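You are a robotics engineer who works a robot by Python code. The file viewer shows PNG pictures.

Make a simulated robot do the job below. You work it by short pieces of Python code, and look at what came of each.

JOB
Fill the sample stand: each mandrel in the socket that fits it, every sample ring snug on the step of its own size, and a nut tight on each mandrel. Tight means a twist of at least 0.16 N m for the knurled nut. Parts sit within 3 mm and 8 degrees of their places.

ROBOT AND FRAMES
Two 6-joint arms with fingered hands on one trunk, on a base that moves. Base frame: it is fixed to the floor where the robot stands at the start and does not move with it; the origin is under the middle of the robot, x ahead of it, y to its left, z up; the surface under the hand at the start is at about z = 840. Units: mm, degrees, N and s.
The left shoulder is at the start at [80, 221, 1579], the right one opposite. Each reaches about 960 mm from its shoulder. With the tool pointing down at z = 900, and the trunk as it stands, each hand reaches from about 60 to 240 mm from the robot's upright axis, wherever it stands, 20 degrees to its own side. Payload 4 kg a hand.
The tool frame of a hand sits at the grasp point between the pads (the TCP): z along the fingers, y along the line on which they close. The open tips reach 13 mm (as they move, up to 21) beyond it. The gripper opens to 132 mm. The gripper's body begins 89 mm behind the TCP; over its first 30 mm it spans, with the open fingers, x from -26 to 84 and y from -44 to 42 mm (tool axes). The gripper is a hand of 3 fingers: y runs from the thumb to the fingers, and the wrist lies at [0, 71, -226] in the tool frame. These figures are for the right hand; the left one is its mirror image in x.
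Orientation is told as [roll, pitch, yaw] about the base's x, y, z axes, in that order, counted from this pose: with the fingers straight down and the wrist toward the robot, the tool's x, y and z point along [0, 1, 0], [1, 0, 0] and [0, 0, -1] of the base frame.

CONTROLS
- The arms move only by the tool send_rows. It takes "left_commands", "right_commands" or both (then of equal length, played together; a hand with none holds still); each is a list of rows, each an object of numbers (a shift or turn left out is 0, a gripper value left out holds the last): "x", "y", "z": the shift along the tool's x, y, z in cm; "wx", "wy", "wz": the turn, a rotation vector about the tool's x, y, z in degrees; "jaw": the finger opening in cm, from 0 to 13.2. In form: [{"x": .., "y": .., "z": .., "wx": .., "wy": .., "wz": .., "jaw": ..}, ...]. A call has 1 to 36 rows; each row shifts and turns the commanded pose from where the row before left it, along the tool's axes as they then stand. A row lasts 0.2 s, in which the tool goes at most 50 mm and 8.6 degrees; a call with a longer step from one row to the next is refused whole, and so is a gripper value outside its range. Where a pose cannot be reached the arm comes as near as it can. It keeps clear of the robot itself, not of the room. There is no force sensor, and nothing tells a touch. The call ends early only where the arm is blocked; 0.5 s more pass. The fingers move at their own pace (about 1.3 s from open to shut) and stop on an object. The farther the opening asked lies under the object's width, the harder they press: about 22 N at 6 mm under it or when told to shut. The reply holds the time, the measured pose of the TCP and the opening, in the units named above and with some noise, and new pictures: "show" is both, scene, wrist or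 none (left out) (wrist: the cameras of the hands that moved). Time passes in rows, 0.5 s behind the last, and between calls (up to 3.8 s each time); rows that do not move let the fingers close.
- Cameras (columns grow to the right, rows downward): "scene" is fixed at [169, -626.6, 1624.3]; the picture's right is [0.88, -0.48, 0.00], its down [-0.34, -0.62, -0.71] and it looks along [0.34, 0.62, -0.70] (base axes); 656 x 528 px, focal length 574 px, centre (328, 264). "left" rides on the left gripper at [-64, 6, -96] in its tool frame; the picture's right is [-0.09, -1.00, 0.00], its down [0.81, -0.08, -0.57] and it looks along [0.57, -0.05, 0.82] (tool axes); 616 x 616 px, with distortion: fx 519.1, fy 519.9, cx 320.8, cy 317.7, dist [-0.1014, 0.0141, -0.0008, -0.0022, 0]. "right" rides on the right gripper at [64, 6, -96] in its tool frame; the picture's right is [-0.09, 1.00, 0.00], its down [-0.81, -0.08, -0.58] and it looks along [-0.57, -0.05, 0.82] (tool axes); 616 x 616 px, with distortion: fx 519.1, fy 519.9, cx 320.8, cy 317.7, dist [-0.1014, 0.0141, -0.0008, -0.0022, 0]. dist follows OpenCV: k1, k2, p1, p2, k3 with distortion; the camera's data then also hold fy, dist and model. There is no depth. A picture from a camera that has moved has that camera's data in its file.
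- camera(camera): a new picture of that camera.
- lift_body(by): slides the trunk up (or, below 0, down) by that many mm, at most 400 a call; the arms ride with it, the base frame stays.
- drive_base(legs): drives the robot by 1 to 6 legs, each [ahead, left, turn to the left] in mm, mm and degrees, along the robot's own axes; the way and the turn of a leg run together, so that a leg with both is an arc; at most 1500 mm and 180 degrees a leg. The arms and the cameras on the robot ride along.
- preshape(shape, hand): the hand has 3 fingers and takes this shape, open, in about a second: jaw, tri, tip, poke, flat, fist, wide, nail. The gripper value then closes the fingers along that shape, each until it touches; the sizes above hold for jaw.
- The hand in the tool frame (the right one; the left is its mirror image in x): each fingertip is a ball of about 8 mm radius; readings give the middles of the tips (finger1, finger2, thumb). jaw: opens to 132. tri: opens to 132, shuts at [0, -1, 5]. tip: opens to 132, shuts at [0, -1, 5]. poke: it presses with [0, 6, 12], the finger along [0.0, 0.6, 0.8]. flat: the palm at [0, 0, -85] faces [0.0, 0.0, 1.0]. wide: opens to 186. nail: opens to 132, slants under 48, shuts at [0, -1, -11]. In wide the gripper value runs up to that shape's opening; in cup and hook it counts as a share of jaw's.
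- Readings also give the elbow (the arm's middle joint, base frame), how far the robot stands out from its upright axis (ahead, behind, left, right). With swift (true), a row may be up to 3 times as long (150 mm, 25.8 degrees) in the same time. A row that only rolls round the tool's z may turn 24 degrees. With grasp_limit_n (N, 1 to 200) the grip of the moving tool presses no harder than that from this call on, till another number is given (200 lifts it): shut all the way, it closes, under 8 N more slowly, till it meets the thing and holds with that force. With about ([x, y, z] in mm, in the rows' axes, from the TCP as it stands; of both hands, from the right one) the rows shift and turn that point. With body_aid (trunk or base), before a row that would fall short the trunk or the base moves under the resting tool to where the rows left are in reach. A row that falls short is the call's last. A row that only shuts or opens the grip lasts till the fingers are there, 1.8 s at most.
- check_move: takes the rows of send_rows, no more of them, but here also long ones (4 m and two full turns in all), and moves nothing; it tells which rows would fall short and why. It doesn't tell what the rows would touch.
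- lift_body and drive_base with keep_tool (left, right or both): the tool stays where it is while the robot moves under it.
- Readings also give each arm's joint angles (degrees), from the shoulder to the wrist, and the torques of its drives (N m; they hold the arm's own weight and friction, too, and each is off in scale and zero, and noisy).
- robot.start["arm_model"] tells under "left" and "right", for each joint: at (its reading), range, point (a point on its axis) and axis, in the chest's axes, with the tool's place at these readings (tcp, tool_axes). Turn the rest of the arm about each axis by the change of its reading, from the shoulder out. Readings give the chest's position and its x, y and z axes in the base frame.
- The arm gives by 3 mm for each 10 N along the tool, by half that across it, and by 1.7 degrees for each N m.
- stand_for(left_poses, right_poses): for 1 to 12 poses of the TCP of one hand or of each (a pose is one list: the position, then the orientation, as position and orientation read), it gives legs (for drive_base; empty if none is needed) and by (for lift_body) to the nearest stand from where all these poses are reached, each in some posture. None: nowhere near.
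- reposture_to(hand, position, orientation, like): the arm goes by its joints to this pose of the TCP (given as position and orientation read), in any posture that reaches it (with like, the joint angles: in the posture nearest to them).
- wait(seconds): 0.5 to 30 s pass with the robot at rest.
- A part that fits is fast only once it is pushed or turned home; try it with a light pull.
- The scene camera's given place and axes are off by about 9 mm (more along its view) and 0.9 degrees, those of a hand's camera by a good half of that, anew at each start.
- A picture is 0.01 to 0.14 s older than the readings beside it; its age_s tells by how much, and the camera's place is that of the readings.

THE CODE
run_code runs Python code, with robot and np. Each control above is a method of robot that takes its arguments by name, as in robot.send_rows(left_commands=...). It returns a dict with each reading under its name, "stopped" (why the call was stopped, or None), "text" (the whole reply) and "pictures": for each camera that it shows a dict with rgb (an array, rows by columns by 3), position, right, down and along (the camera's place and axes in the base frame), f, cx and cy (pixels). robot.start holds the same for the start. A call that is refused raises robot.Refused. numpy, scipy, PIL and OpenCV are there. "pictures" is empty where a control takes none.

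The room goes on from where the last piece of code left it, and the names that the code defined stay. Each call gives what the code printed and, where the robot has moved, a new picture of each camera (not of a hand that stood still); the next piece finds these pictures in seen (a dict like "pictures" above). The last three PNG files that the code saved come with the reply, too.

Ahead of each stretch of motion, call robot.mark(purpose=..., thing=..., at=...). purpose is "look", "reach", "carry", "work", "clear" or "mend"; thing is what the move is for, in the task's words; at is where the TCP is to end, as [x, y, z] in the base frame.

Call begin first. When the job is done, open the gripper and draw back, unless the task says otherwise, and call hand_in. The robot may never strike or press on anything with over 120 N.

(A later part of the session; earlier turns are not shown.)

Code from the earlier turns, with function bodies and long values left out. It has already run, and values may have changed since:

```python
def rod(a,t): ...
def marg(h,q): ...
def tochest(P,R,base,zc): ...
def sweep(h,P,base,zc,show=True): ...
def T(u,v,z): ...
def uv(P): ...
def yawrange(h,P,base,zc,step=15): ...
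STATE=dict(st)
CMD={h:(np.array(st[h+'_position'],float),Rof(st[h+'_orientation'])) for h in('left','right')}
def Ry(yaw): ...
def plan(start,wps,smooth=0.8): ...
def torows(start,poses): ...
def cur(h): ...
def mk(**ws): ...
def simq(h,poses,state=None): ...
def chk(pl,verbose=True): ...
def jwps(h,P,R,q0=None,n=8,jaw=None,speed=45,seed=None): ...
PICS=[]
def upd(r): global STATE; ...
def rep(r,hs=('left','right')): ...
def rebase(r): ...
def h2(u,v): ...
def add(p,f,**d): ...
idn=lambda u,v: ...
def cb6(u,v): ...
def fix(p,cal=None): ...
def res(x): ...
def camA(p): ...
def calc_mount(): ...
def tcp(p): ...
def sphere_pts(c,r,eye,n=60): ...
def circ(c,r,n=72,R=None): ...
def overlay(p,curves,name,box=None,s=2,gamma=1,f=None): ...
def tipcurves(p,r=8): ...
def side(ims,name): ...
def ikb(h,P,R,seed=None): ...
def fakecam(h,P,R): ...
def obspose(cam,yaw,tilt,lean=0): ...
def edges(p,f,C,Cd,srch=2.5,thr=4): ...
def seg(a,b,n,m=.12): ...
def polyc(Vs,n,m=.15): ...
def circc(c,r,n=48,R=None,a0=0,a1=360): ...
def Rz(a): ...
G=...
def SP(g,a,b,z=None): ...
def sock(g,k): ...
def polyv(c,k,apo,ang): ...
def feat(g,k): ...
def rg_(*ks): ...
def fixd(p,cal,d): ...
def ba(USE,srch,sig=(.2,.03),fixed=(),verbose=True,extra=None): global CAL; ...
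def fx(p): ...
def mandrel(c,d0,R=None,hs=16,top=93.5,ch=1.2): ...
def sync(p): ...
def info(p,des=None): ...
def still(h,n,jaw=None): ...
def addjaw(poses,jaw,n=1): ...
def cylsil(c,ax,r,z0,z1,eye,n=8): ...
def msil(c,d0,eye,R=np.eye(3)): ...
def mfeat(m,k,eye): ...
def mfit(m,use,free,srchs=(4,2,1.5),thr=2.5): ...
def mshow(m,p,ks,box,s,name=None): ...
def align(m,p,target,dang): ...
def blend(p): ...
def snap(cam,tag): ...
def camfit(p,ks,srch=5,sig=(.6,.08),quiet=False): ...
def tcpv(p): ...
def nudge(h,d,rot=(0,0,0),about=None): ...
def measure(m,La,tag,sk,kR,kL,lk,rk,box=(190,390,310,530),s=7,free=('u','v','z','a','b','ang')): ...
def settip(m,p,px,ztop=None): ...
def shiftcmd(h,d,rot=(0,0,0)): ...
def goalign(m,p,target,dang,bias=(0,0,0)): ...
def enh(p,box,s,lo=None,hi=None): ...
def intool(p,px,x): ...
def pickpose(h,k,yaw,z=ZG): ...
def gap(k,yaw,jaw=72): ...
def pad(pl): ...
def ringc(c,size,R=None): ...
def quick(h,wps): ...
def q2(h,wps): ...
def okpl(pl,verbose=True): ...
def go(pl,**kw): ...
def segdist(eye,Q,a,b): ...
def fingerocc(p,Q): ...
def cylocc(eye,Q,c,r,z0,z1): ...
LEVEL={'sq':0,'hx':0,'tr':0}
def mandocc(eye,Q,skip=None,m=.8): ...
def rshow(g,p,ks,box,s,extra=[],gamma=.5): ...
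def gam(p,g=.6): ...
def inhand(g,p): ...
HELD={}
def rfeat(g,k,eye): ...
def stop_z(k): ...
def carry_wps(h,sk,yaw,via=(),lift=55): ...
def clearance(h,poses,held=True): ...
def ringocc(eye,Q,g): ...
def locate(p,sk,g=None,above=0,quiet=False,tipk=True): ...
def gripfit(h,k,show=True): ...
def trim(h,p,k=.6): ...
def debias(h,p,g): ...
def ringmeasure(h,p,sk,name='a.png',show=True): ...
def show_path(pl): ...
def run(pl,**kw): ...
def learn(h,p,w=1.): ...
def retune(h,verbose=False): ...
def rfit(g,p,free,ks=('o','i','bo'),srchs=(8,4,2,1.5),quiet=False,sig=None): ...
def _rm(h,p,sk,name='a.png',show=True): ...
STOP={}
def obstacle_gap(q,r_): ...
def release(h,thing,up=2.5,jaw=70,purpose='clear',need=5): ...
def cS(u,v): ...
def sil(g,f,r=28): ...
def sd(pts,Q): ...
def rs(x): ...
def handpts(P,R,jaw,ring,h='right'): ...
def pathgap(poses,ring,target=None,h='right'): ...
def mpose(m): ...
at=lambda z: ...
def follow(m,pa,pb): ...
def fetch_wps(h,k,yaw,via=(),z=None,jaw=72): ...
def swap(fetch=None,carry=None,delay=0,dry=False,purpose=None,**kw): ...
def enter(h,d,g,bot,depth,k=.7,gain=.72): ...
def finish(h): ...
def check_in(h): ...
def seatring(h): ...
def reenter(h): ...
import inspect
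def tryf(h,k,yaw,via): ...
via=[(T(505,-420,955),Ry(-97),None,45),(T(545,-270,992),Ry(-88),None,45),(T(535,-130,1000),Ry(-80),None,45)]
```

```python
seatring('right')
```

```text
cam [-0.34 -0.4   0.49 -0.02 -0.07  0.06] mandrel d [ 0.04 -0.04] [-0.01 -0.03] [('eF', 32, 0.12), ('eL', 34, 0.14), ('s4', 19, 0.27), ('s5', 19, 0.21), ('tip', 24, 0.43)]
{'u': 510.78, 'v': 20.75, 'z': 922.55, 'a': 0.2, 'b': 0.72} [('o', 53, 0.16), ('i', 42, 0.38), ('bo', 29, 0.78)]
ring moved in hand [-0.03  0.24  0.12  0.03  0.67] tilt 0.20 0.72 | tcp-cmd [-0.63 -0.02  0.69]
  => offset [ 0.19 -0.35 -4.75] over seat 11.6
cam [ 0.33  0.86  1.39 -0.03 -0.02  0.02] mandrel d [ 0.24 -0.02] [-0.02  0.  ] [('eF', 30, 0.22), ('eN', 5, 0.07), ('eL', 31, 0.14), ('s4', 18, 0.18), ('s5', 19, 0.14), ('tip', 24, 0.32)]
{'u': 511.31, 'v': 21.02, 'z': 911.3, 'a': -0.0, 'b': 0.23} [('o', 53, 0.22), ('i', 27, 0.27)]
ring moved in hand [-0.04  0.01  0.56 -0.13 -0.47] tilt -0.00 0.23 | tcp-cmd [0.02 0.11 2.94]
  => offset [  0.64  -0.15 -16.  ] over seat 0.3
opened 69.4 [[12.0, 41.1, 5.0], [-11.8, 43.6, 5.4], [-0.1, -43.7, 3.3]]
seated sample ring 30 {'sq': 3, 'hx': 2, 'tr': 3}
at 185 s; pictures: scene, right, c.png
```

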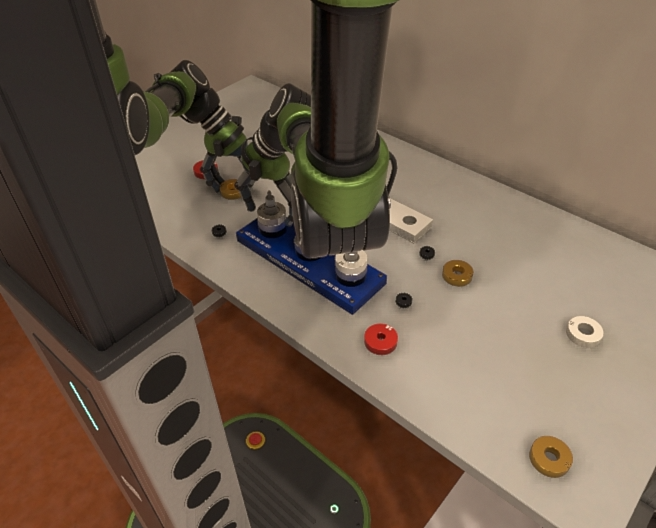

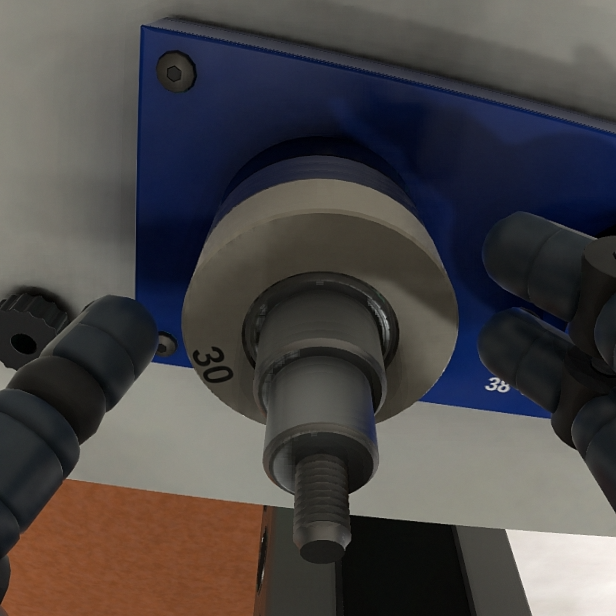

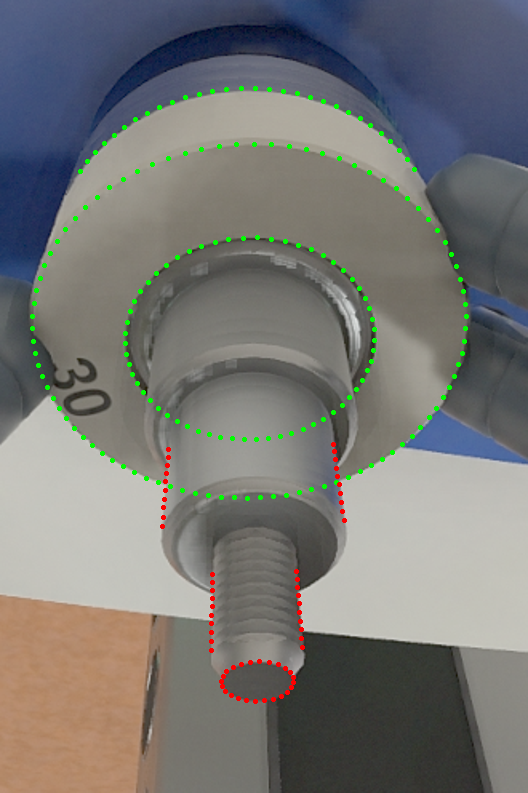

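```python
print([(y,gap('22',y)) for y in(-60,-65,-70,-75,-115,-120,-125)])
swap(fetch=('right','22',-66,()),carry=('left','sq',110,(),70),delay=4,dry=True)
```

```text
[(-60, np.float64(19.4)), (-65, np.float64(14.8)), (-70, np.float64(10.4)), (-75, np.float64(6.2)), (-115, np.float64(6.4)), (-120, np.float64(10.6)), (-125, np.float64(15.0))]
right gaps [5, 5, 11, 23, 13, 14, 39, 37, 49, 62, 62, 75, 94, 108, 112, 112, 112]
left gaps [106, 106, 107, 108, 92, 69, 45, 22, 19, 20, 21, 16, 15]
right [[511, 23, 913], [512, 23, 932], [512, 22, 959], [517, 11, 981], [531, -20, 988], [549, -60, 989], [567, -100, 989], [584, -139, 984], [601, -177, 971], [618, -215, 957], [635, -252, 942], [650, -286, 926], [659, -306, 905], [662, -313, 885], [662, -314, 869], [662, -314, 859], [662, -314, 856], [662, -314, 856]]
left [[559, 197, 857], [559, 197, 857], [559, 197, 857], [559, 197, 857], [559, 197, 858], [559, 197, 870], [559, 197, 895], [557, 189, 924], [549, 160, 946], [539, 122, 967], [529, 85, 986], [521, 51, 997], [514, 28, 995], [513, 21, 982], [512, 21, 964], [512, 21, 951], [512, 21, 949], [512, 21, 949]]
True
at 185 s; pictures: scene
```

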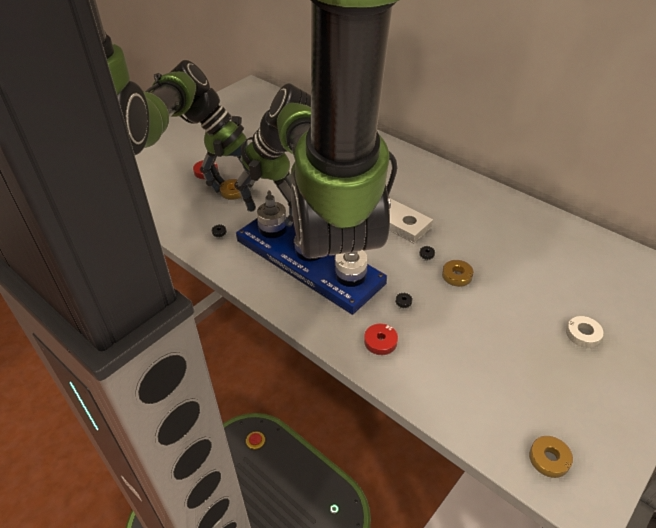

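```python
swap(fetch=('right','22',-64,()),carry=('left','sq',110,(),70),delay=4)
```

```text
right gaps [5, 5, 11, 23, 13, 14, 39, 37, 48, 61, 61, 74, 93, 107, 111, 111, 111]
left gaps [106, 106, 107, 108, 92, 69, 45, 22, 19, 20, 21, 16, 15]
t 190.4 rows 18
{'u': 663.18, 'v': -317.02, 'z': 856.13} [('o', 69, 0.33), ('i', 56, 0.24), ('bo', 30, 0.66)]
22 in hand [-0.63  1.78  1.58] tcp-cmd [ 0.58 -1.1   1.21] w 49.2
cam [-0.61  0.41  0.24 -0.01 -0.02  0.03] mandrel d [ 0.22 -0.25] [0.03 0.03] [('eF', 39, 0.07), ('eN', 11, 0.06), ('eL', 31, 0.2), ('s5', 12, 0.75), ('tip', 22, 0.29)]
{'u': 512.75, 'v': 20.99, 'z': 947.64, 'a': -0.08, 'b': 1.58} [('o', 51, 0.27), ('i', 41, 0.52), ('bo', 26, 0.32)]
ring moved in hand [ 0.92 -1.11  0.12 -0.1   1.5 ] tilt -0.08 1.58 | tcp-cmd [0.59 0.71 0.31]
  => offset [1.43 0.22 4.23] over seat 20.5
at 190 s; pictures: scene, right, left, b.png, a.png
```

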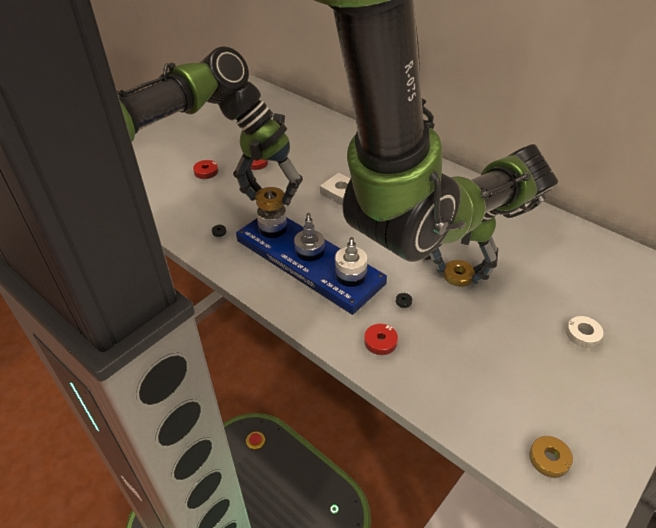

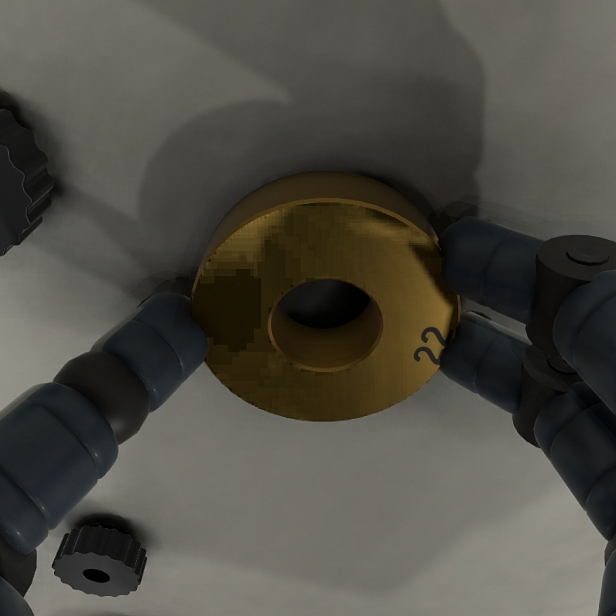

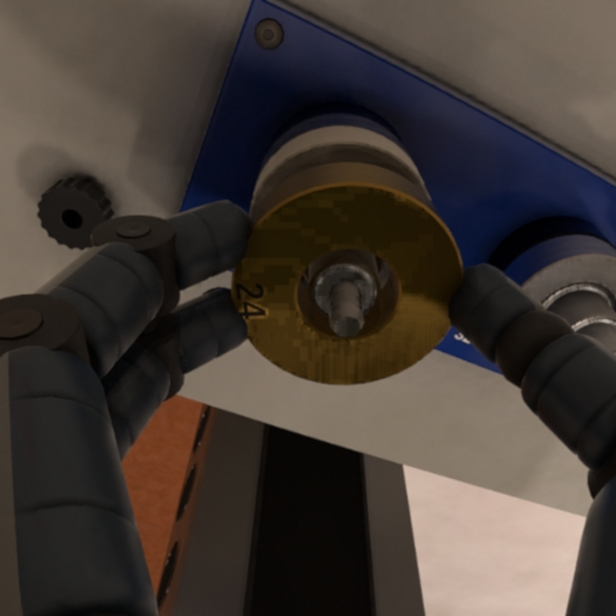

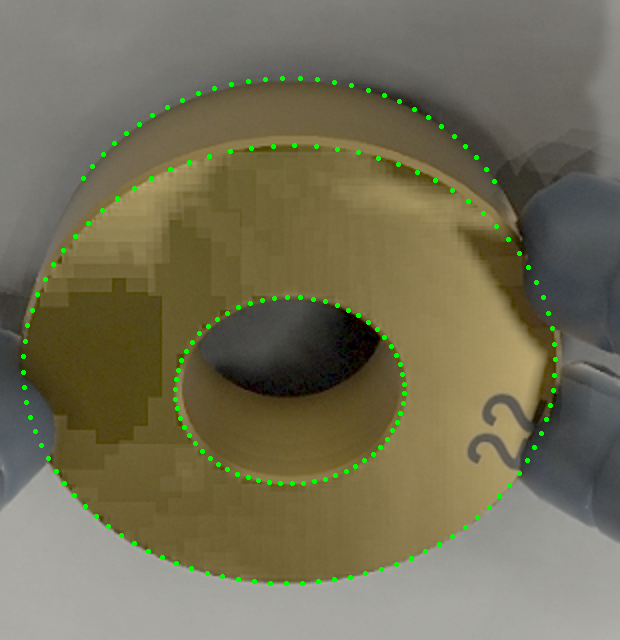

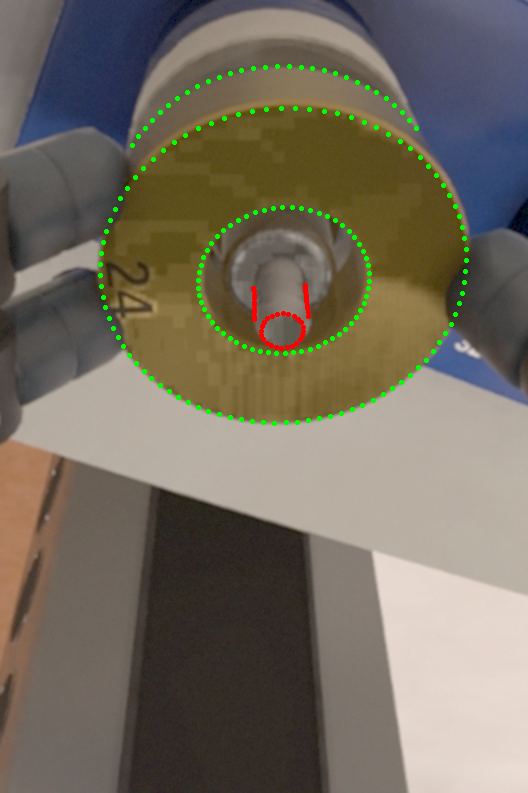

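```python
seatring('left')
```

```text
cam [-0.33 -0.4  -0.47  0.   -0.   -0.01] mandrel d [-0.03 -0.16] [ 0.03 -0.01] [('eF', 37, 0.06), ('eN', 13, 0.07), ('eL', 31, 0.18), ('s5', 14, 0.74), ('tip', 23, 0.53)]
{'u': 510.63, 'v': 20.49, 'z': 937.95, 'a': 0.3, 'b': 0.59} [('o', 63, 0.19), ('i', 43, 0.39), ('bo', 26, 0.31)]
ring moved in hand [ 0.03  0.08 -0.37  0.11  0.07] tilt 0.30 0.59 | tcp-cmd [-0.22  0.3   0.53]
  => offset [-0.13 -0.27 -5.45] over seat 10.8
cam [-0.16 -0.3   0.38  0.02 -0.   -0.02] mandrel d [ 0.03 -0.1 ] [ 0.02 -0.  ] [('eF', 35, 0.07), ('eN', 16, 0.1), ('eL', 28, 0.25), ('s5', 11, 0.3), ('tip', 24, 0.79)]
{'u': 510.81, 'v': 20.54, 'z': 927.02, 'a': 0.21, 'b': 0.31} [('o', 58, 0.18), ('i', 7, 1.17)]
ring moved in hand [-0.19  0.26  0.43 -0.02 -0.19] tilt 0.21 0.31 | tcp-cmd [ 0.1  -0.03  2.52]
  => offset [  0.06  -0.32 -16.38] over seat -0.1
opened 69.2 [[-12.2, 42.9, 5.6], [12.2, 42.0, 5.3], [-0.5, -44.1, 5.1]]
seated sample ring 24 {'sq': 4, 'hx': 2, 'tr': 3}
at 195 s; pictures: scene, left, c.png
```

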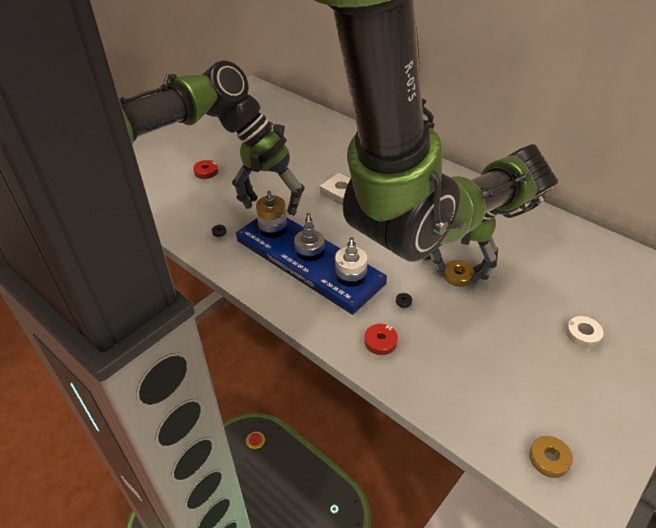

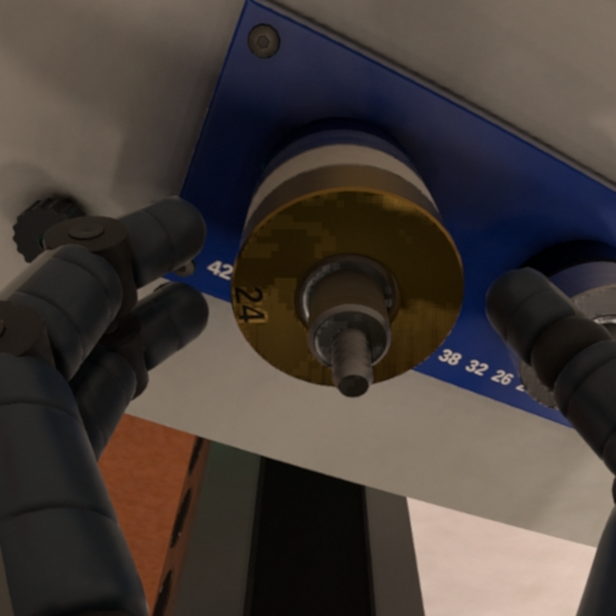

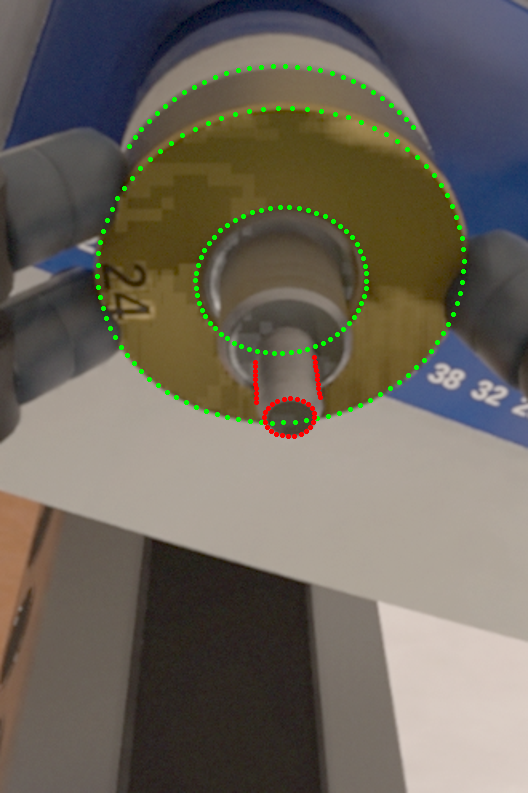

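```python
print([(y,gap('r1',y)) for y in(95,110,125)])
swap(fetch=('left','r1',110,()),carry=('right','tr',-100,(),70),delay=1)
```

```text
[(95, np.float64(58.5)), (110, np.float64(45.3)), (125, np.float64(34.4))]
left gaps [5, 5, 12, 20, 21, 33, 57, 81, 112, 146, 177, 192, 198, 198, 198]
right gaps [115, 115, 115, 117, 104, 85, 67, 44, 23, 20, 20, 20, 16, 15]
t 200.0 rows 16
{'u': 566.65, 'v': 299.47, 'z': 857.17} [('o', 67, 0.52), ('i', 47, 0.52), ('bo', 30, 0.37)]
r1 in hand [ 1.42  1.46 -1.01] tcp-cmd [ 0.68 -0.88 -0.34] w 49.2
cam [-0.06  0.75 -0.5   0.   -0.09  0.07] mandrel d [0.36 0.32] [-0.04  0.06] [('eF', 40, 0.1), ('eR', 25, 0.07), ('s5', 20, 0.2), ('tip', 24, 0.19)]
{'u': 517.48, 'v': -178.95, 'z': 947.72, 'a': 0.37, 'b': 0.5} [('o', 36, 0.7), ('i', 46, 0.5), ('bo', 15, 0.53)]
ring moved in hand [ 1.56 -0.27  0.75  0.08  0.78] tilt 0.37 0.50 | tcp-cmd [ 2.39 -0.12 -0.22]
  => offset [ 4.38 -0.42  4.45] over seat 20.7
at 200 s; pictures: scene, right, left, b.png, a.png
```

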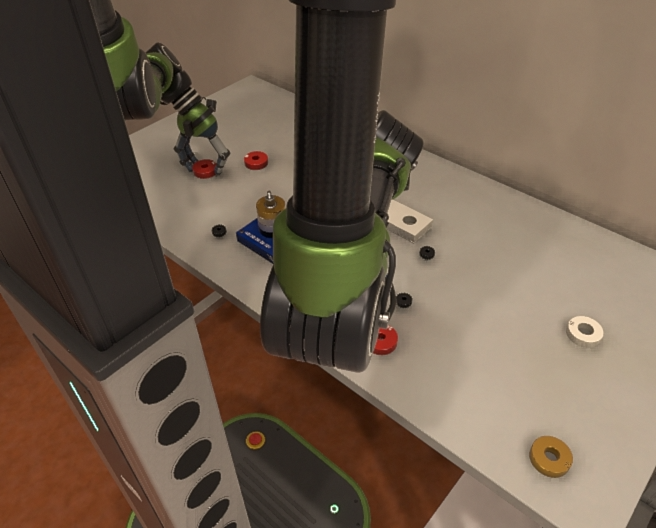

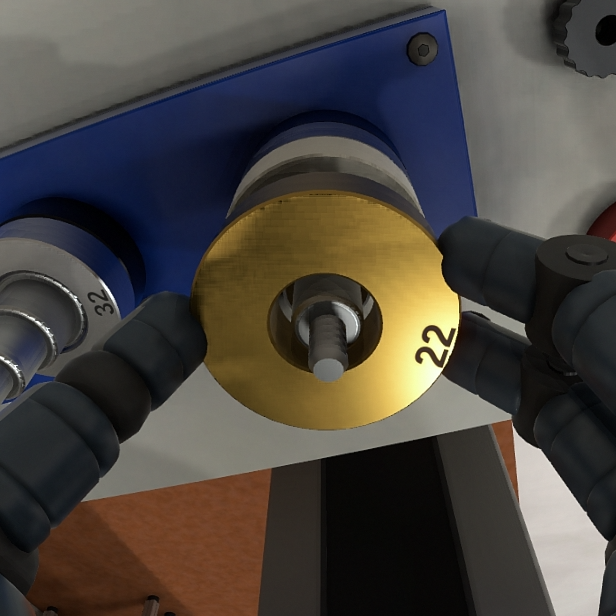

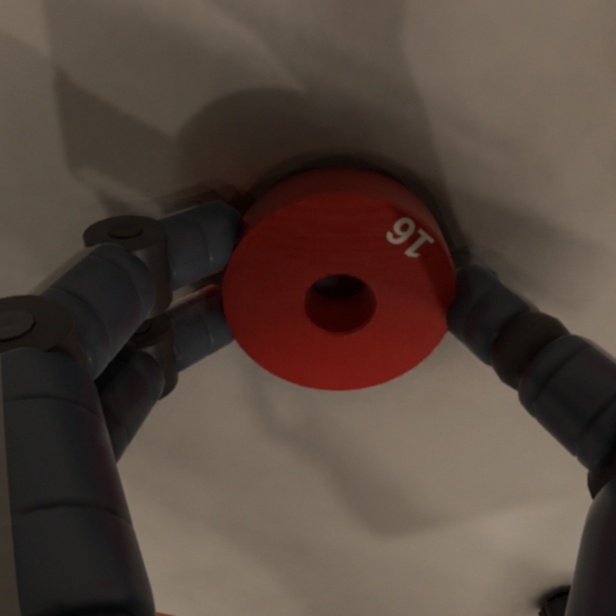

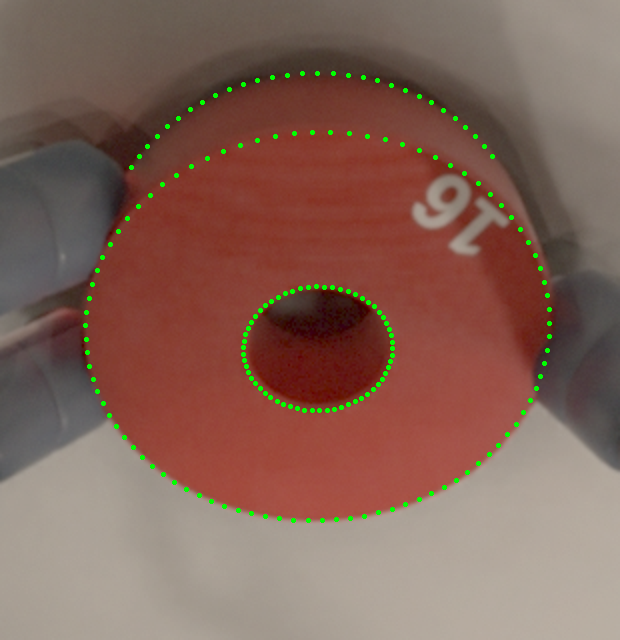

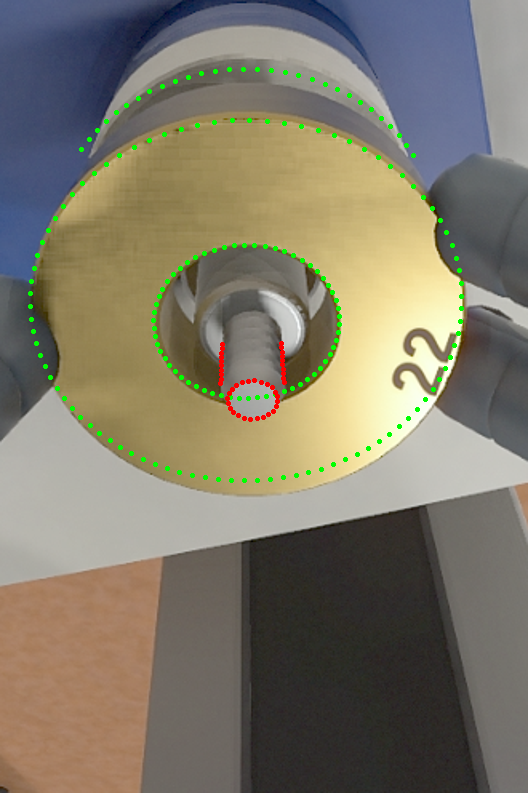

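```python
p=PICS[-1]; g=dict(HELD['right'][0])
for b0 in(4,8,12):
    g2=dict(g,b=b0,z=g['z']+.5,u=g['u']-.3)
    g2=rfit(g2,p,['u','v','z','a','b'],ks=('o','i'),srchs=(10,6,3),quiet=True,sig=dict(u=3,v=3,z=3,a=5,b=8))
    g2=rfit(g2,p,['u','v','z','a','b'],srchs=(3,2,1.5),sig=dict(u=3,v=3,z=3,a=5,b=8))
rshow(g2,p,('o','i','bo'),(170,120,500,460),2.4).save('a.png')
c,R=mpose(g2); print(uv(c-16*R[:,2]), uv(R[:,2]), tcpv(p)[0], uv(tcpv(p)[0]), uv(CMD['right'][0]), STATE['right_gripper_width'],STATE['right_fingertips'])
```

```text
{'u': 516.84, 'v': -178.84, 'z': 947.52, 'a': 0.77, 'b': 6.51} [('o', 68, 0.19), ('i', 50, 0.14), ('bo', 28, 0.28)]
{'u': 516.84, 'v': -178.84, 'z': 947.52, 'a': 0.77, 'b': 6.51} [('o', 68, 0.19), ('i', 50, 0.14), ('bo', 28, 0.28)]
{'u': 516.84, 'v': -178.84, 'z': 947.52, 'a': 0.77, 'b': 6.51} [('o', 68, 0.19), ('i', 50, 0.14), ('bo', 28, 0.28)]
[ 515.02 -178.63  931.63] [ 0.11 -0.01  0.99] [546.17  13.26 948.56] [ 516.85 -177.04  948.56] [ 514.46 -176.93  948.78] 48.7 [[12.2, 32.5, 5.0], [-12.6, 31.7, 5.0], [0.2, -31.8, 2.9]]
at 200 s; pictures: a.png
```

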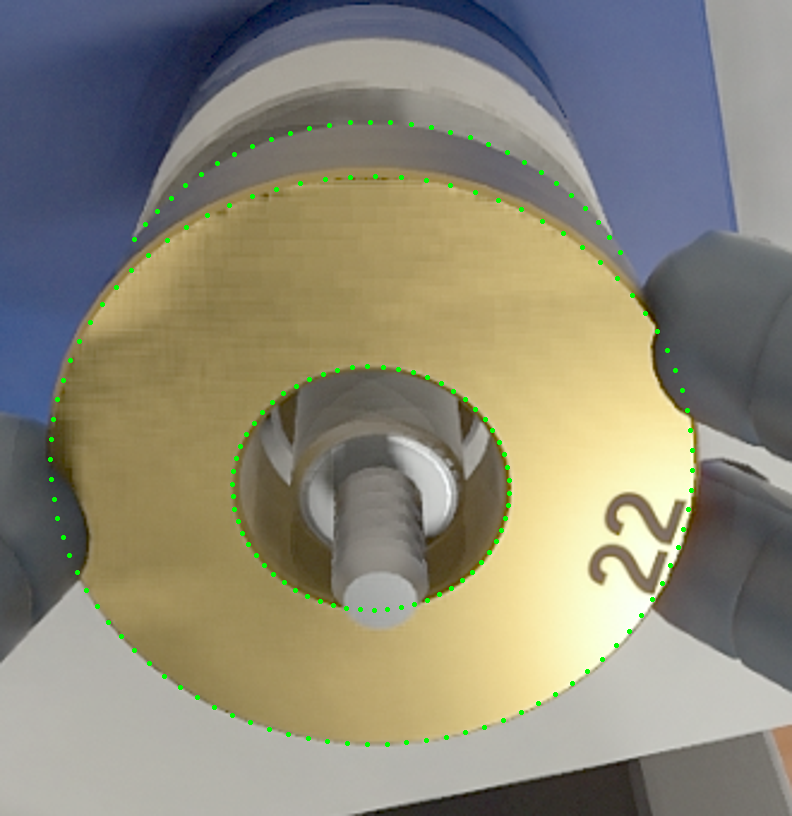

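```python
h='right'; HELD[h]=(g2,p); bot=c-16*R[:,2]
Pn,Rn=nudge(h,(-1.0,.1,-1.8),(-.6,-6.2,0),bot)
robot.mark(purpose='mend',thing='sample ring 22',at=Pn.tolist())
go(mk(right=[(Pn,Rn,None,5)]),quiet=True)
p=snap(h,'stop22b'); STOP[h]=('tr',)+ringmeasure(h,p,'tr')
```

```text
cam [ 0.21  0.28  0.36 -0.01 -0.07  0.09] mandrel d [0.18 0.26] [-0.03  0.02] [('eF', 40, 0.13), ('eN', 3, 0.05), ('eR', 23, 0.07), ('s5', 20, 0.23), ('tip', 24, 0.08)]
{'u': 512.18, 'v': -179.19, 'z': 945.81, 'a': 0.08, 'b': 0.66} [('o', 70, 0.16), ('i', 55, 0.11), ('bo', 27, 0.33)]
ring moved in hand [-0.02  0.01 -0.05 -0.19  0.06] tilt 0.08 0.66 | tcp-cmd [ 0.49 -0.75  0.07]
  => offset [-0.88 -0.67  2.62] over seat 18.9
at 201 s; pictures: scene, right, a.png
```

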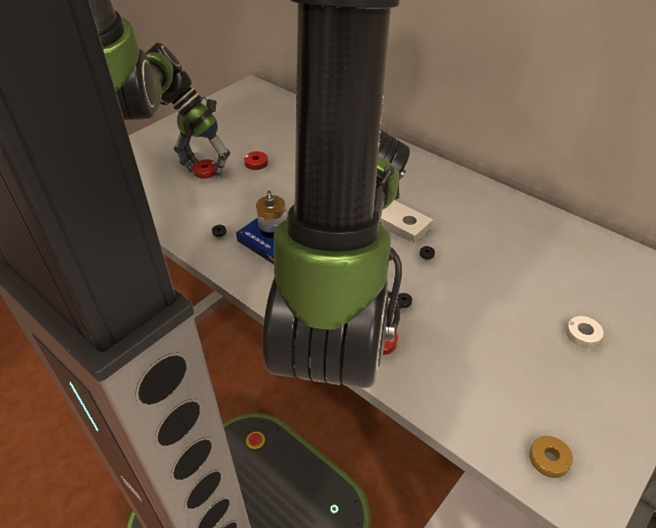

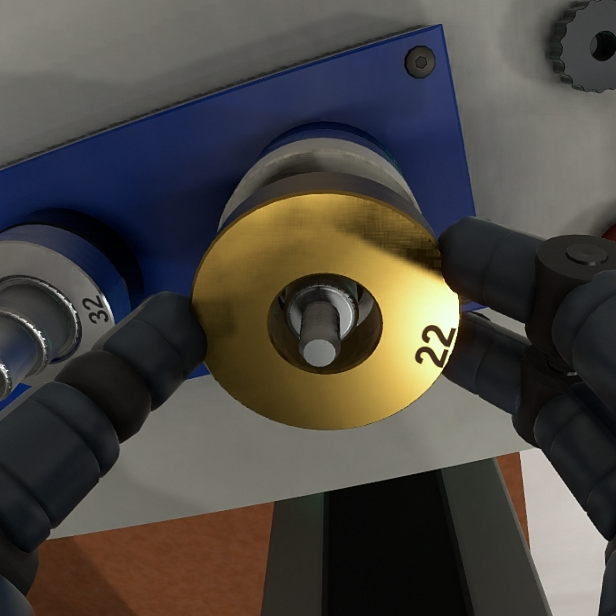

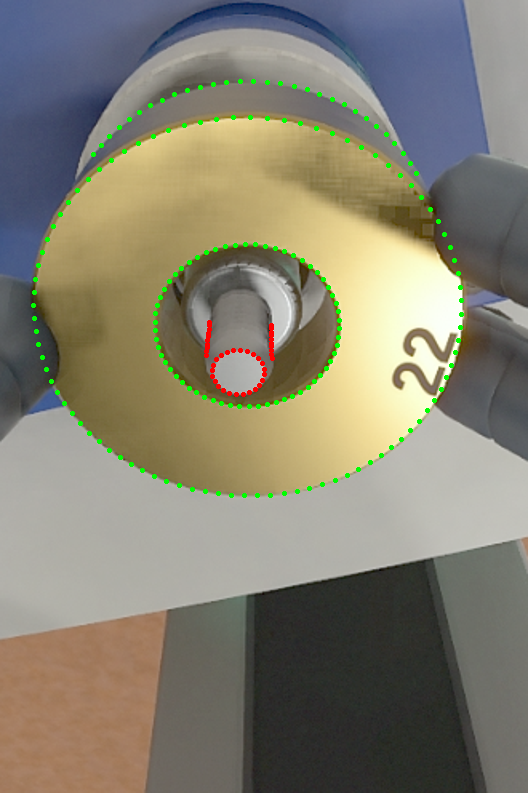

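```python
robot.mark(purpose='carry',thing='sample ring 22',at=(CMD['right'][0]-[0,0,19]).tolist())
seatring('right')
```

```text
cam [-0.07  0.26 -0.16 -0.01 -0.07  0.02] mandrel d [0.23 0.38] [-0.05  0.03] [('eF', 39, 0.08), ('eN', 6, 0.05), ('eR', 21, 0.08), ('s5', 18, 0.23), ('tip', 24, 0.17)]
{'u': 513.14, 'v': -178.8, 'z': 939.0, 'a': -0.15, 'b': -0.29} [('o', 69, 0.15), ('i', 48, 0.11), ('bo', 30, 0.39)]
ring moved in hand [-0.01  0.1  -0.05 -0.06 -0.28] tilt -0.15 -0.29 | tcp-cmd [ 0.95 -0.95  1.23]
  => offset [ 0.28 -0.47 -4.19] over seat 12.1
cam [ 0.34 -0.09 -0.41  0.01 -0.05  0.06] mandrel d [0.17 0.28] [-0.04  0.02] [('eF', 37, 0.08), ('eN', 10, 0.04), ('eR', 20, 0.1), ('s5', 18, 0.34), ('tip', 23, 0.26)]
{'u': 513.14, 'v': -178.76, 'z': 927.44, 'a': -0.06, 'b': -0.1} [('o', 61, 0.16), ('i', 22, 0.06)]
ring moved in hand [ 0.02 -0.22  0.7   0.03  0.22] tilt -0.06 -0.10 | tcp-cmd [ 1.04 -0.87  3.58]
  => offset [  0.3   -0.29 -15.75] over seat 0.5
opened 70.3 [[12.0, 42.3, 5.6], [-11.6, 43.0, 4.5], [0.4, -43.7, 3.5]]
seated sample ring 22 {'sq': 4, 'hx': 2, 'tr': 4}
at 206 s; pictures: scene, right, c.png
```

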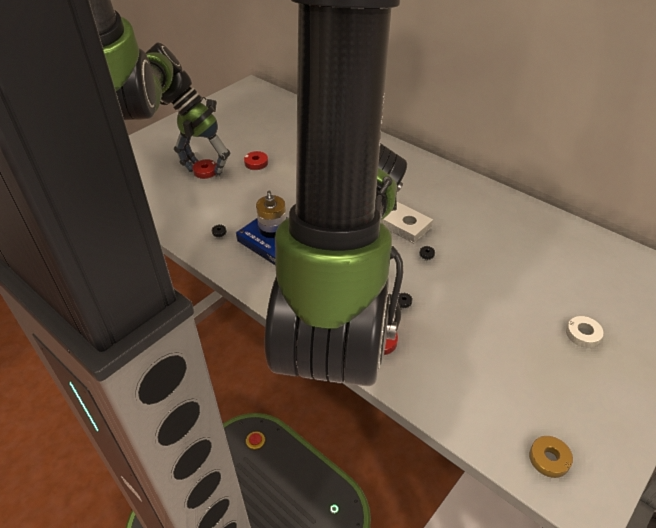

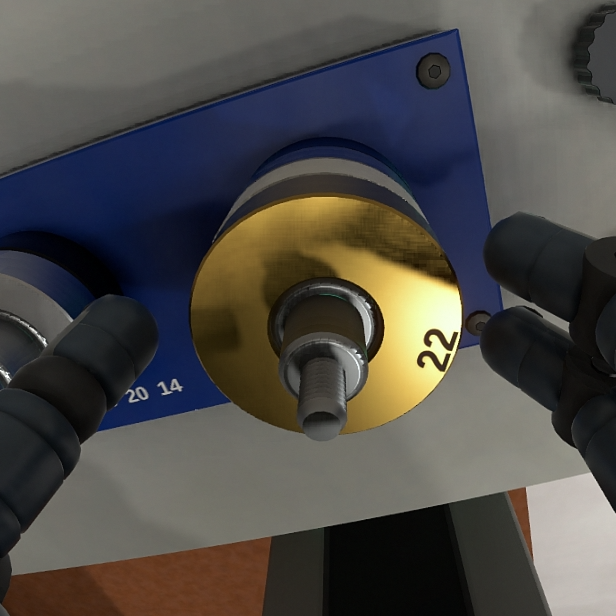

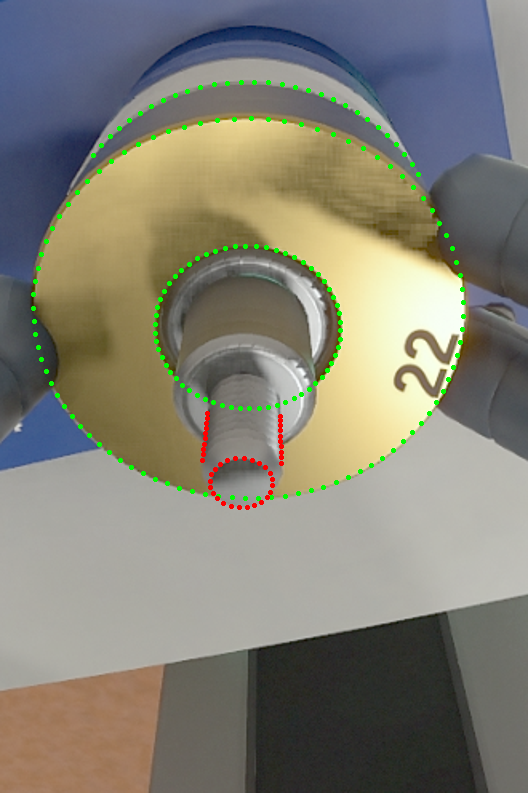

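```python
retune('left',True); retune('right',True)
```

```text
left home42 [511.  20. 880.] [-0.42  0.31  0.83] [-0.   -0.21 -0.01]
left grip32 [720. 112. 856.] [ 0.97 -0.38 -0.6 ] [ 0.15 -0.11  0.09]
left stop32 [514. -78. 915.] [ 1.02  0.03 -0.55] [0.07 0.02 0.05]
left in32 [512. -78. 905.] [ 0.51 -0.04  0.8 ] [-0.    0.25  0.04]
left grip28 [447. 231. 857.] [-0.31 -0.92  0.06] [-0.01  0.05 -0.01]
left stop28 [ 512. -179.  933.] [-2.13  0.76 -0.28] [ 0.1  -0.06 -0.14]
left in28 [ 512. -180.  923.] [-1.29 -0.27  0.68] [-0.11  0.06 -0.15]
left grip24 [559. 197. 858.] [-0.01 -0.79  0.84] [-0.11 -0.    0.15]
left stop24 [512.  21. 950.] [0.43 0.64 0.25] [-0.1  0.1  0.2]
left in24 [511.  21. 940.] [-0.38  0.24  0.47] [0.11 0.14 0.21]
left gripr1 [568. 300. 858.] [ 0.67 -0.81 -0.22] [-0.23  0.15  0.26]
right grip38 [ 458. -423.  858.] [ 1.07 -0.54  0.18] [ 0.16 -0.03 -0.27]
right stop38 [515. -76. 902.] [-0.61  1.16 -0.32] [-0.03  0.15 -0.08]
right in38 [517. -79. 894.] [-0.95  0.96 -0.04] [-0.31  0.1  -0.06]
right grip40 [ 679. -439.  856.] [ 1.16 -0.05  0.32] [-0.05 -0.1   0.09]
right stop40 [ 518. -178.  900.] [ 0.73  0.05 -0.78] [ 0.01 -0.07  0.02]
right in40 [ 516. -178.  892.] [ 0.18  0.81 -0.51] [-0.05 -0.05  0.03]
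right grip34 [ 565. -560.  855.] [-1.9  -0.29 -1.17] [0.03 0.14 0.05]
right stop34 [ 515. -177.  915.] [-1.19  1.69  0.23] [ 0.1   0.15 -0.05]
right down34 [ 622. -164.  857.] [-0.55 -0.14 -0.5 ] [0.05 0.16 0.03]
right over40 [ 459. -262.  904.] [-1.35 -1.39 -0.41] [0.14 0.16 0.1 ]
right grip40b [ 460. -261.  865.] [ 0.27 -0.67  0.88] [-0.17 -0.06 -0.14]
right grip34 [ 622. -166.  857.] [ 0.44 -0.67  1.87] [-0.02 -0.02  0.11]
right stop34 [ 517. -178.  918.] [-0.22 -0.49  0.23] [ 0.19  0.18 -0.02]
right in34 [ 516. -177.  908.] [ 0.2  -0.49 -0.38] [ 0.1  -0.1  -0.04]
right grip36 [ 563. -429.  856.] [ 2.16 -0.07  0.09] [-0.15 -0.09 -0.28]
right stop36 [517.  24. 917.] [-1.33 -0.23 -0.49] [-0.14 -0.02 -0.13]
right in36 [517.  23. 908.] [-0.79 -0.47  0.62] [ 0.08  0.29 -0.13]
right grip30 [ 421. -511.  856.] [ 0.48 -1.35 -0.58] [ 0.03  0.04 -0.03]
right stop30 [515.  23. 932.] [-0.95  0.95  0.25] [-0.07  0.    0.02]
right in30 [514.  22. 922.] [-0.77 -0.05  0.67] [-0.07 -0.05 -0.07]
right grip22 [ 664. -315.  857.] [ 0.37 -1.    1.08] [-0.22 -0.12 -0.01]
right stop22 [ 516. -178.  949.] [ 2.2  -0.1  -0.22] [ 0.01 -0.25 -0.1 ]
right in22 [ 514. -177.  939.] [ 0.76 -0.93  1.23] [ 0.01 -0.18 -0.06]
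at 206 s; pictures: none, as the robot has not moved
```

```python
COMP=np.zeros(3)
def carry_wps(h,sk,yaw,via=(),lift=55):
    g,p=HELD[h]; o,_=inhand(g,p); P0,R0_=CMD[h]; R=Ry(yaw); k=LEVEL[sk]; c=sock(G,sk)*[1,1,0]+T(*COMP)
    at=lambda z:c+[0,0,z]-R@o
    prev=via[-1][0] if via else P0; d=(prev-at(1000))*[1,1,0]; d/=np.linalg.norm(d)
    w=[(P0+[0,0,14],None,None,14),(P0+[0,0,lift],None,None,32)]+list(via)
    if k<4: w+=[(at(998)+d*42,R,None,45),(at(996),R,None,30),(at(976),R,None,16),(at(stop_z(k)),R,None,20)]
    else: w+=[(at(1000)+d*42,R,None,45),(at(999),R,None,24),(at(978),R,None,11),(at(stop_z(k)),R,None,11)]
    return w
COMP=np.array([1.4,-.5,0])
viaL=[(T(545,110,992),Ry(108),None,45)]
swap(fetch=('right','26',-78,()),carry=('left','tr',100,viaL,55),delay=0,dry=True)
```

```text
right gaps [4, 4, 11, 21, 22, 37, 63, 94, 128, 166, 206, 248, 285, 306, 314, 315, 315]
left gaps [201, 201, 200, 188, 160, 125, 94, 68, 42, 18, 18, 21, 20, 22, 21, 21, 25, 20, 18, 17]
right [[512, -176, 930], [512, -176, 949], [515, -182, 974], [527, -207, 987], [545, -246, 988], [563, -286, 982], [581, -326, 973], [599, -365, 964], [618, -405, 955], [636, -445, 946], [654, -484, 937], [671, -520, 926], [681, -542, 906], [684, -550, 886], [685, -550, 869], [685, -550, 859], [685, -550, 856], [685, -550, 856], [685, -550, 856], [685, -550, 856]]
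left [[568, 299, 858], [568, 299, 870], [568, 297, 895], [565, 277, 920], [560, 238, 938], [555, 197, 955], [550, 156, 973], [546, 114, 987], [541, 70, 993], [537, 26, 994], [532, -19, 996], [528, -63, 997], [524, -108, 998], [520, -144, 999], [518, -168, 998], [517, -179, 991], [517, -180, 981], [517, -180, 970], [517, -180, 963], [517, -180, 961]]
True
at 206 s; pictures: scene
```

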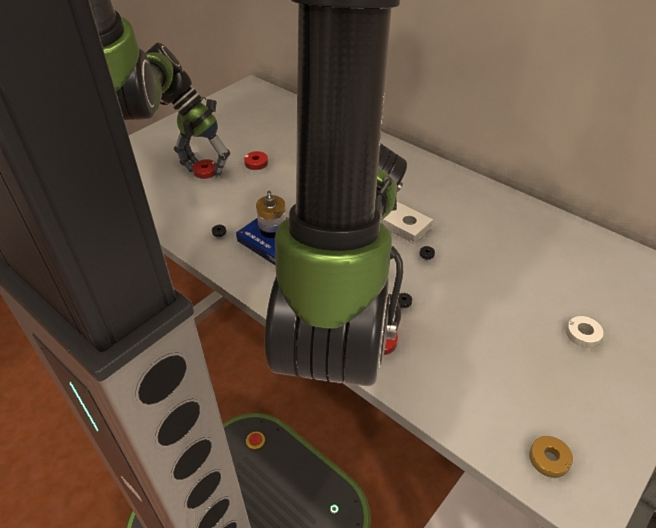

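```python
COMP=np.array([1.0,-.3,0])
swap(fetch=('right','26',-78,()),carry=('left','tr',100,viaL,55),delay=0); COMP=np.zeros(3)
```

```text
right gaps [4, 4, 11, 21, 22, 37, 63, 94, 128, 166, 206, 248, 285, 306, 314, 315, 315]
left gaps [201, 201, 200, 188, 160, 125, 94, 68, 42, 18, 18, 21, 20, 22, 21, 21, 26, 20, 19, 18]
t 211.0 rows 20
{'u': 683.87, 'v': -552.23, 'z': 856.42} [('o', 52, 0.57), ('i', 54, 0.26), ('bo', 29, 0.27)]
26 in hand [-3.2   1.92 -0.01] tcp-cmd [ 1.93  0.64 -0.08] w 48.9
cam [-0.14  0.04  0.56 -0.01  0.01 -0.04] mandrel d [0.02 0.06] [-0.01  0.01] [('eF', 28, 0.07), ('eN', 8, 0.06), ('eR', 21, 0.14), ('s5', 5, 0.29), ('tip', 24, 0.54)]
{'u': 515.02, 'v': -179.69, 'z': 963.42, 'a': -0.39, 'b': -0.06} [('o', 67, 0.23), ('i', 59, 0.41), ('bo', 27, 0.44)]
ring moved in hand [ 0.59  0.15  0.07 -0.64  0.2 ] tilt -0.39 -0.06 | tcp-cmd [-0.1  -0.97  1.15]
  => offset [ 2.32 -0.63  5.  ] over seat 20.3
at 211 s; pictures: scene, right, left, b.png, a.png
```

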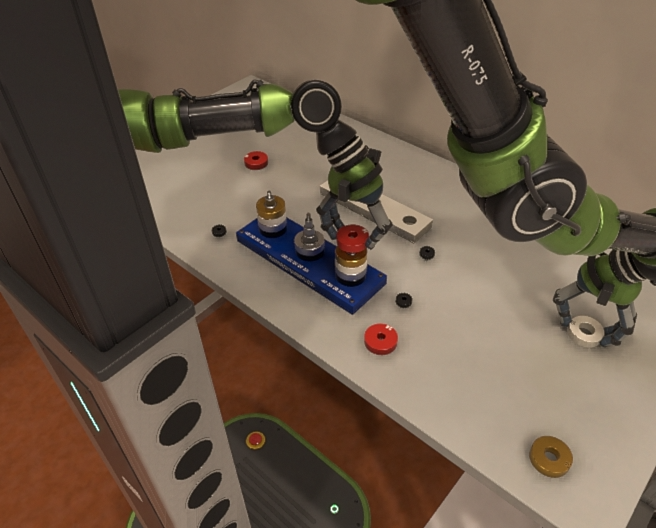

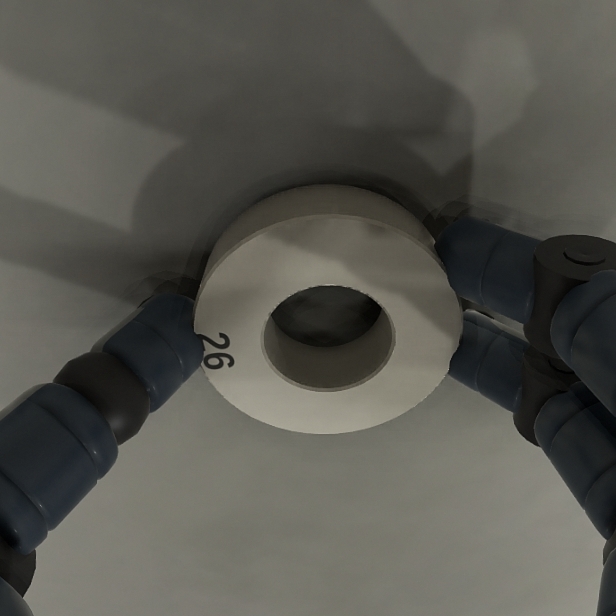

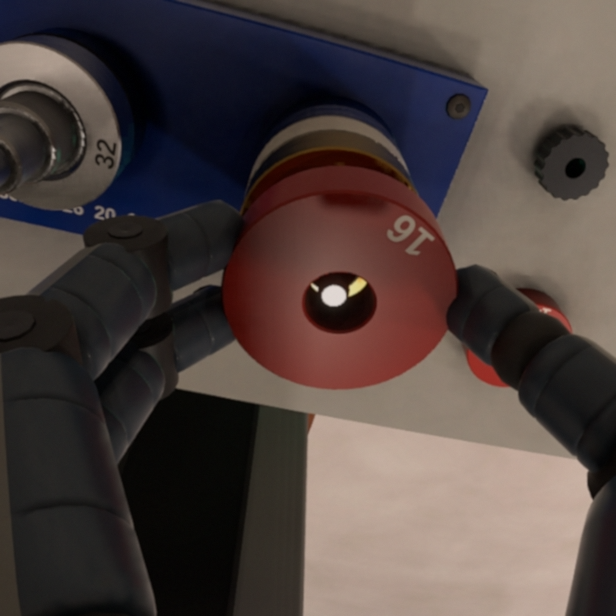

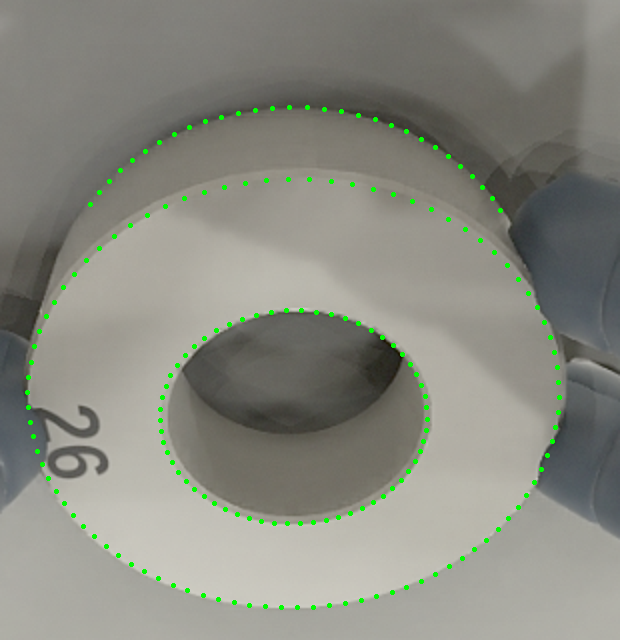

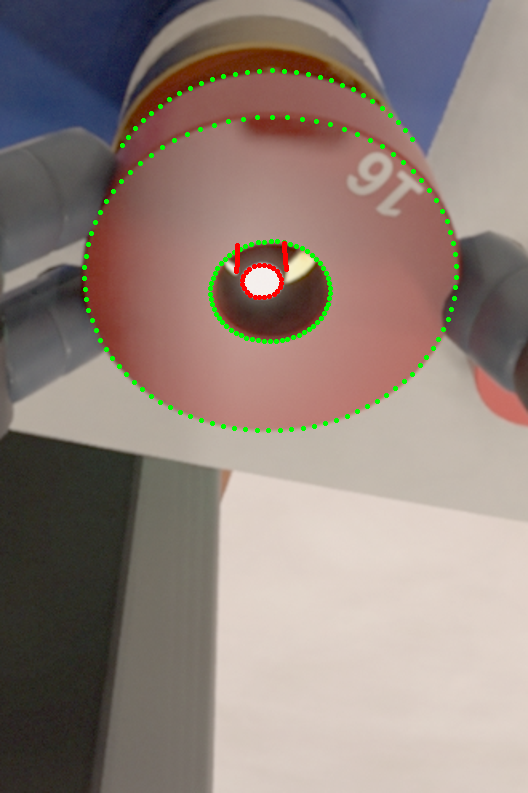

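```python
seatring('left')
```

```text
cam [ 0.49 -0.14 -0.02  0.01  0.02 -0.  ] mandrel d [0.06 0.05] [-0.01  0.02] [('eF', 27, 0.05), ('eN', 8, 0.05), ('eR', 22, 0.09), ('s5', 7, 0.48), ('tip', 24, 0.53)]
{'u': 513.95, 'v': -179.35, 'z': 960.88, 'a': -0.61, 'b': -0.03} [('o', 70, 0.27), ('i', 60, 0.44), ('bo', 30, 0.33)]
ring moved in hand [-0.05  0.03 -0.07 -0.24  0.03] tilt -0.61 -0.03 | tcp-cmd [ 0.53 -1.04  1.68]
  => offset [ 1.18 -0.34  2.46] over seat 17.8
cam [-0.16 -0.26  0.2   0.04 -0.01  0.02] mandrel d [0.28 0.01] [-0.01  0.06] [('eF', 28, 0.06), ('eN', 7, 0.08), ('eR', 22, 0.12), ('s5', 19, 0.56), ('tip', 24, 0.46)]
{'u': 513.73, 'v': -178.98, 'z': 951.38, 'a': 0.1, 'b': 0.23} [('o', 68, 0.28), ('i', 50, 0.36), ('bo', 27, 0.39)]
ring moved in hand [ 0.02  0.    0.05 -0.05  0.15] tilt 0.10 0.23 | tcp-cmd [ 1.14 -0.81 -0.13]
  => offset [ 0.61  0.26 -7.03] over seat 8.3
cam [-0.08 -0.11 -1.04  0.05 -0.04  0.03] mandrel d [0.25 0.13] [-0.03  0.05] [('eF', 28, 0.1), ('eN', 6, 0.05), ('eR', 22, 0.11), ('s5', 17, 0.35), ('tip', 24, 0.22)]
{'u': 513.29, 'v': -178.58, 'z': 943.49, 'a': 0.15, 'b': -0.23} [('o', 70, 0.16), ('i', 37, 0.32)]
ring moved in hand [ 0.37 -0.17  0.64  0.1  -0.37] tilt 0.15 -0.23 | tcp-cmd [ 0.58 -0.13  2.1 ]
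  => offset [  0.33   0.53 -14.93] over seat 0.4
opened 68.0 [[-12.4, 42.0, 5.0], [12.2, 43.1, 4.6], [0.4, -43.5, 3.7]]
seated sample ring 16 {'sq': 4, 'hx': 2, 'tr': 5}
at 215 s; pictures: scene, left, c.png
```

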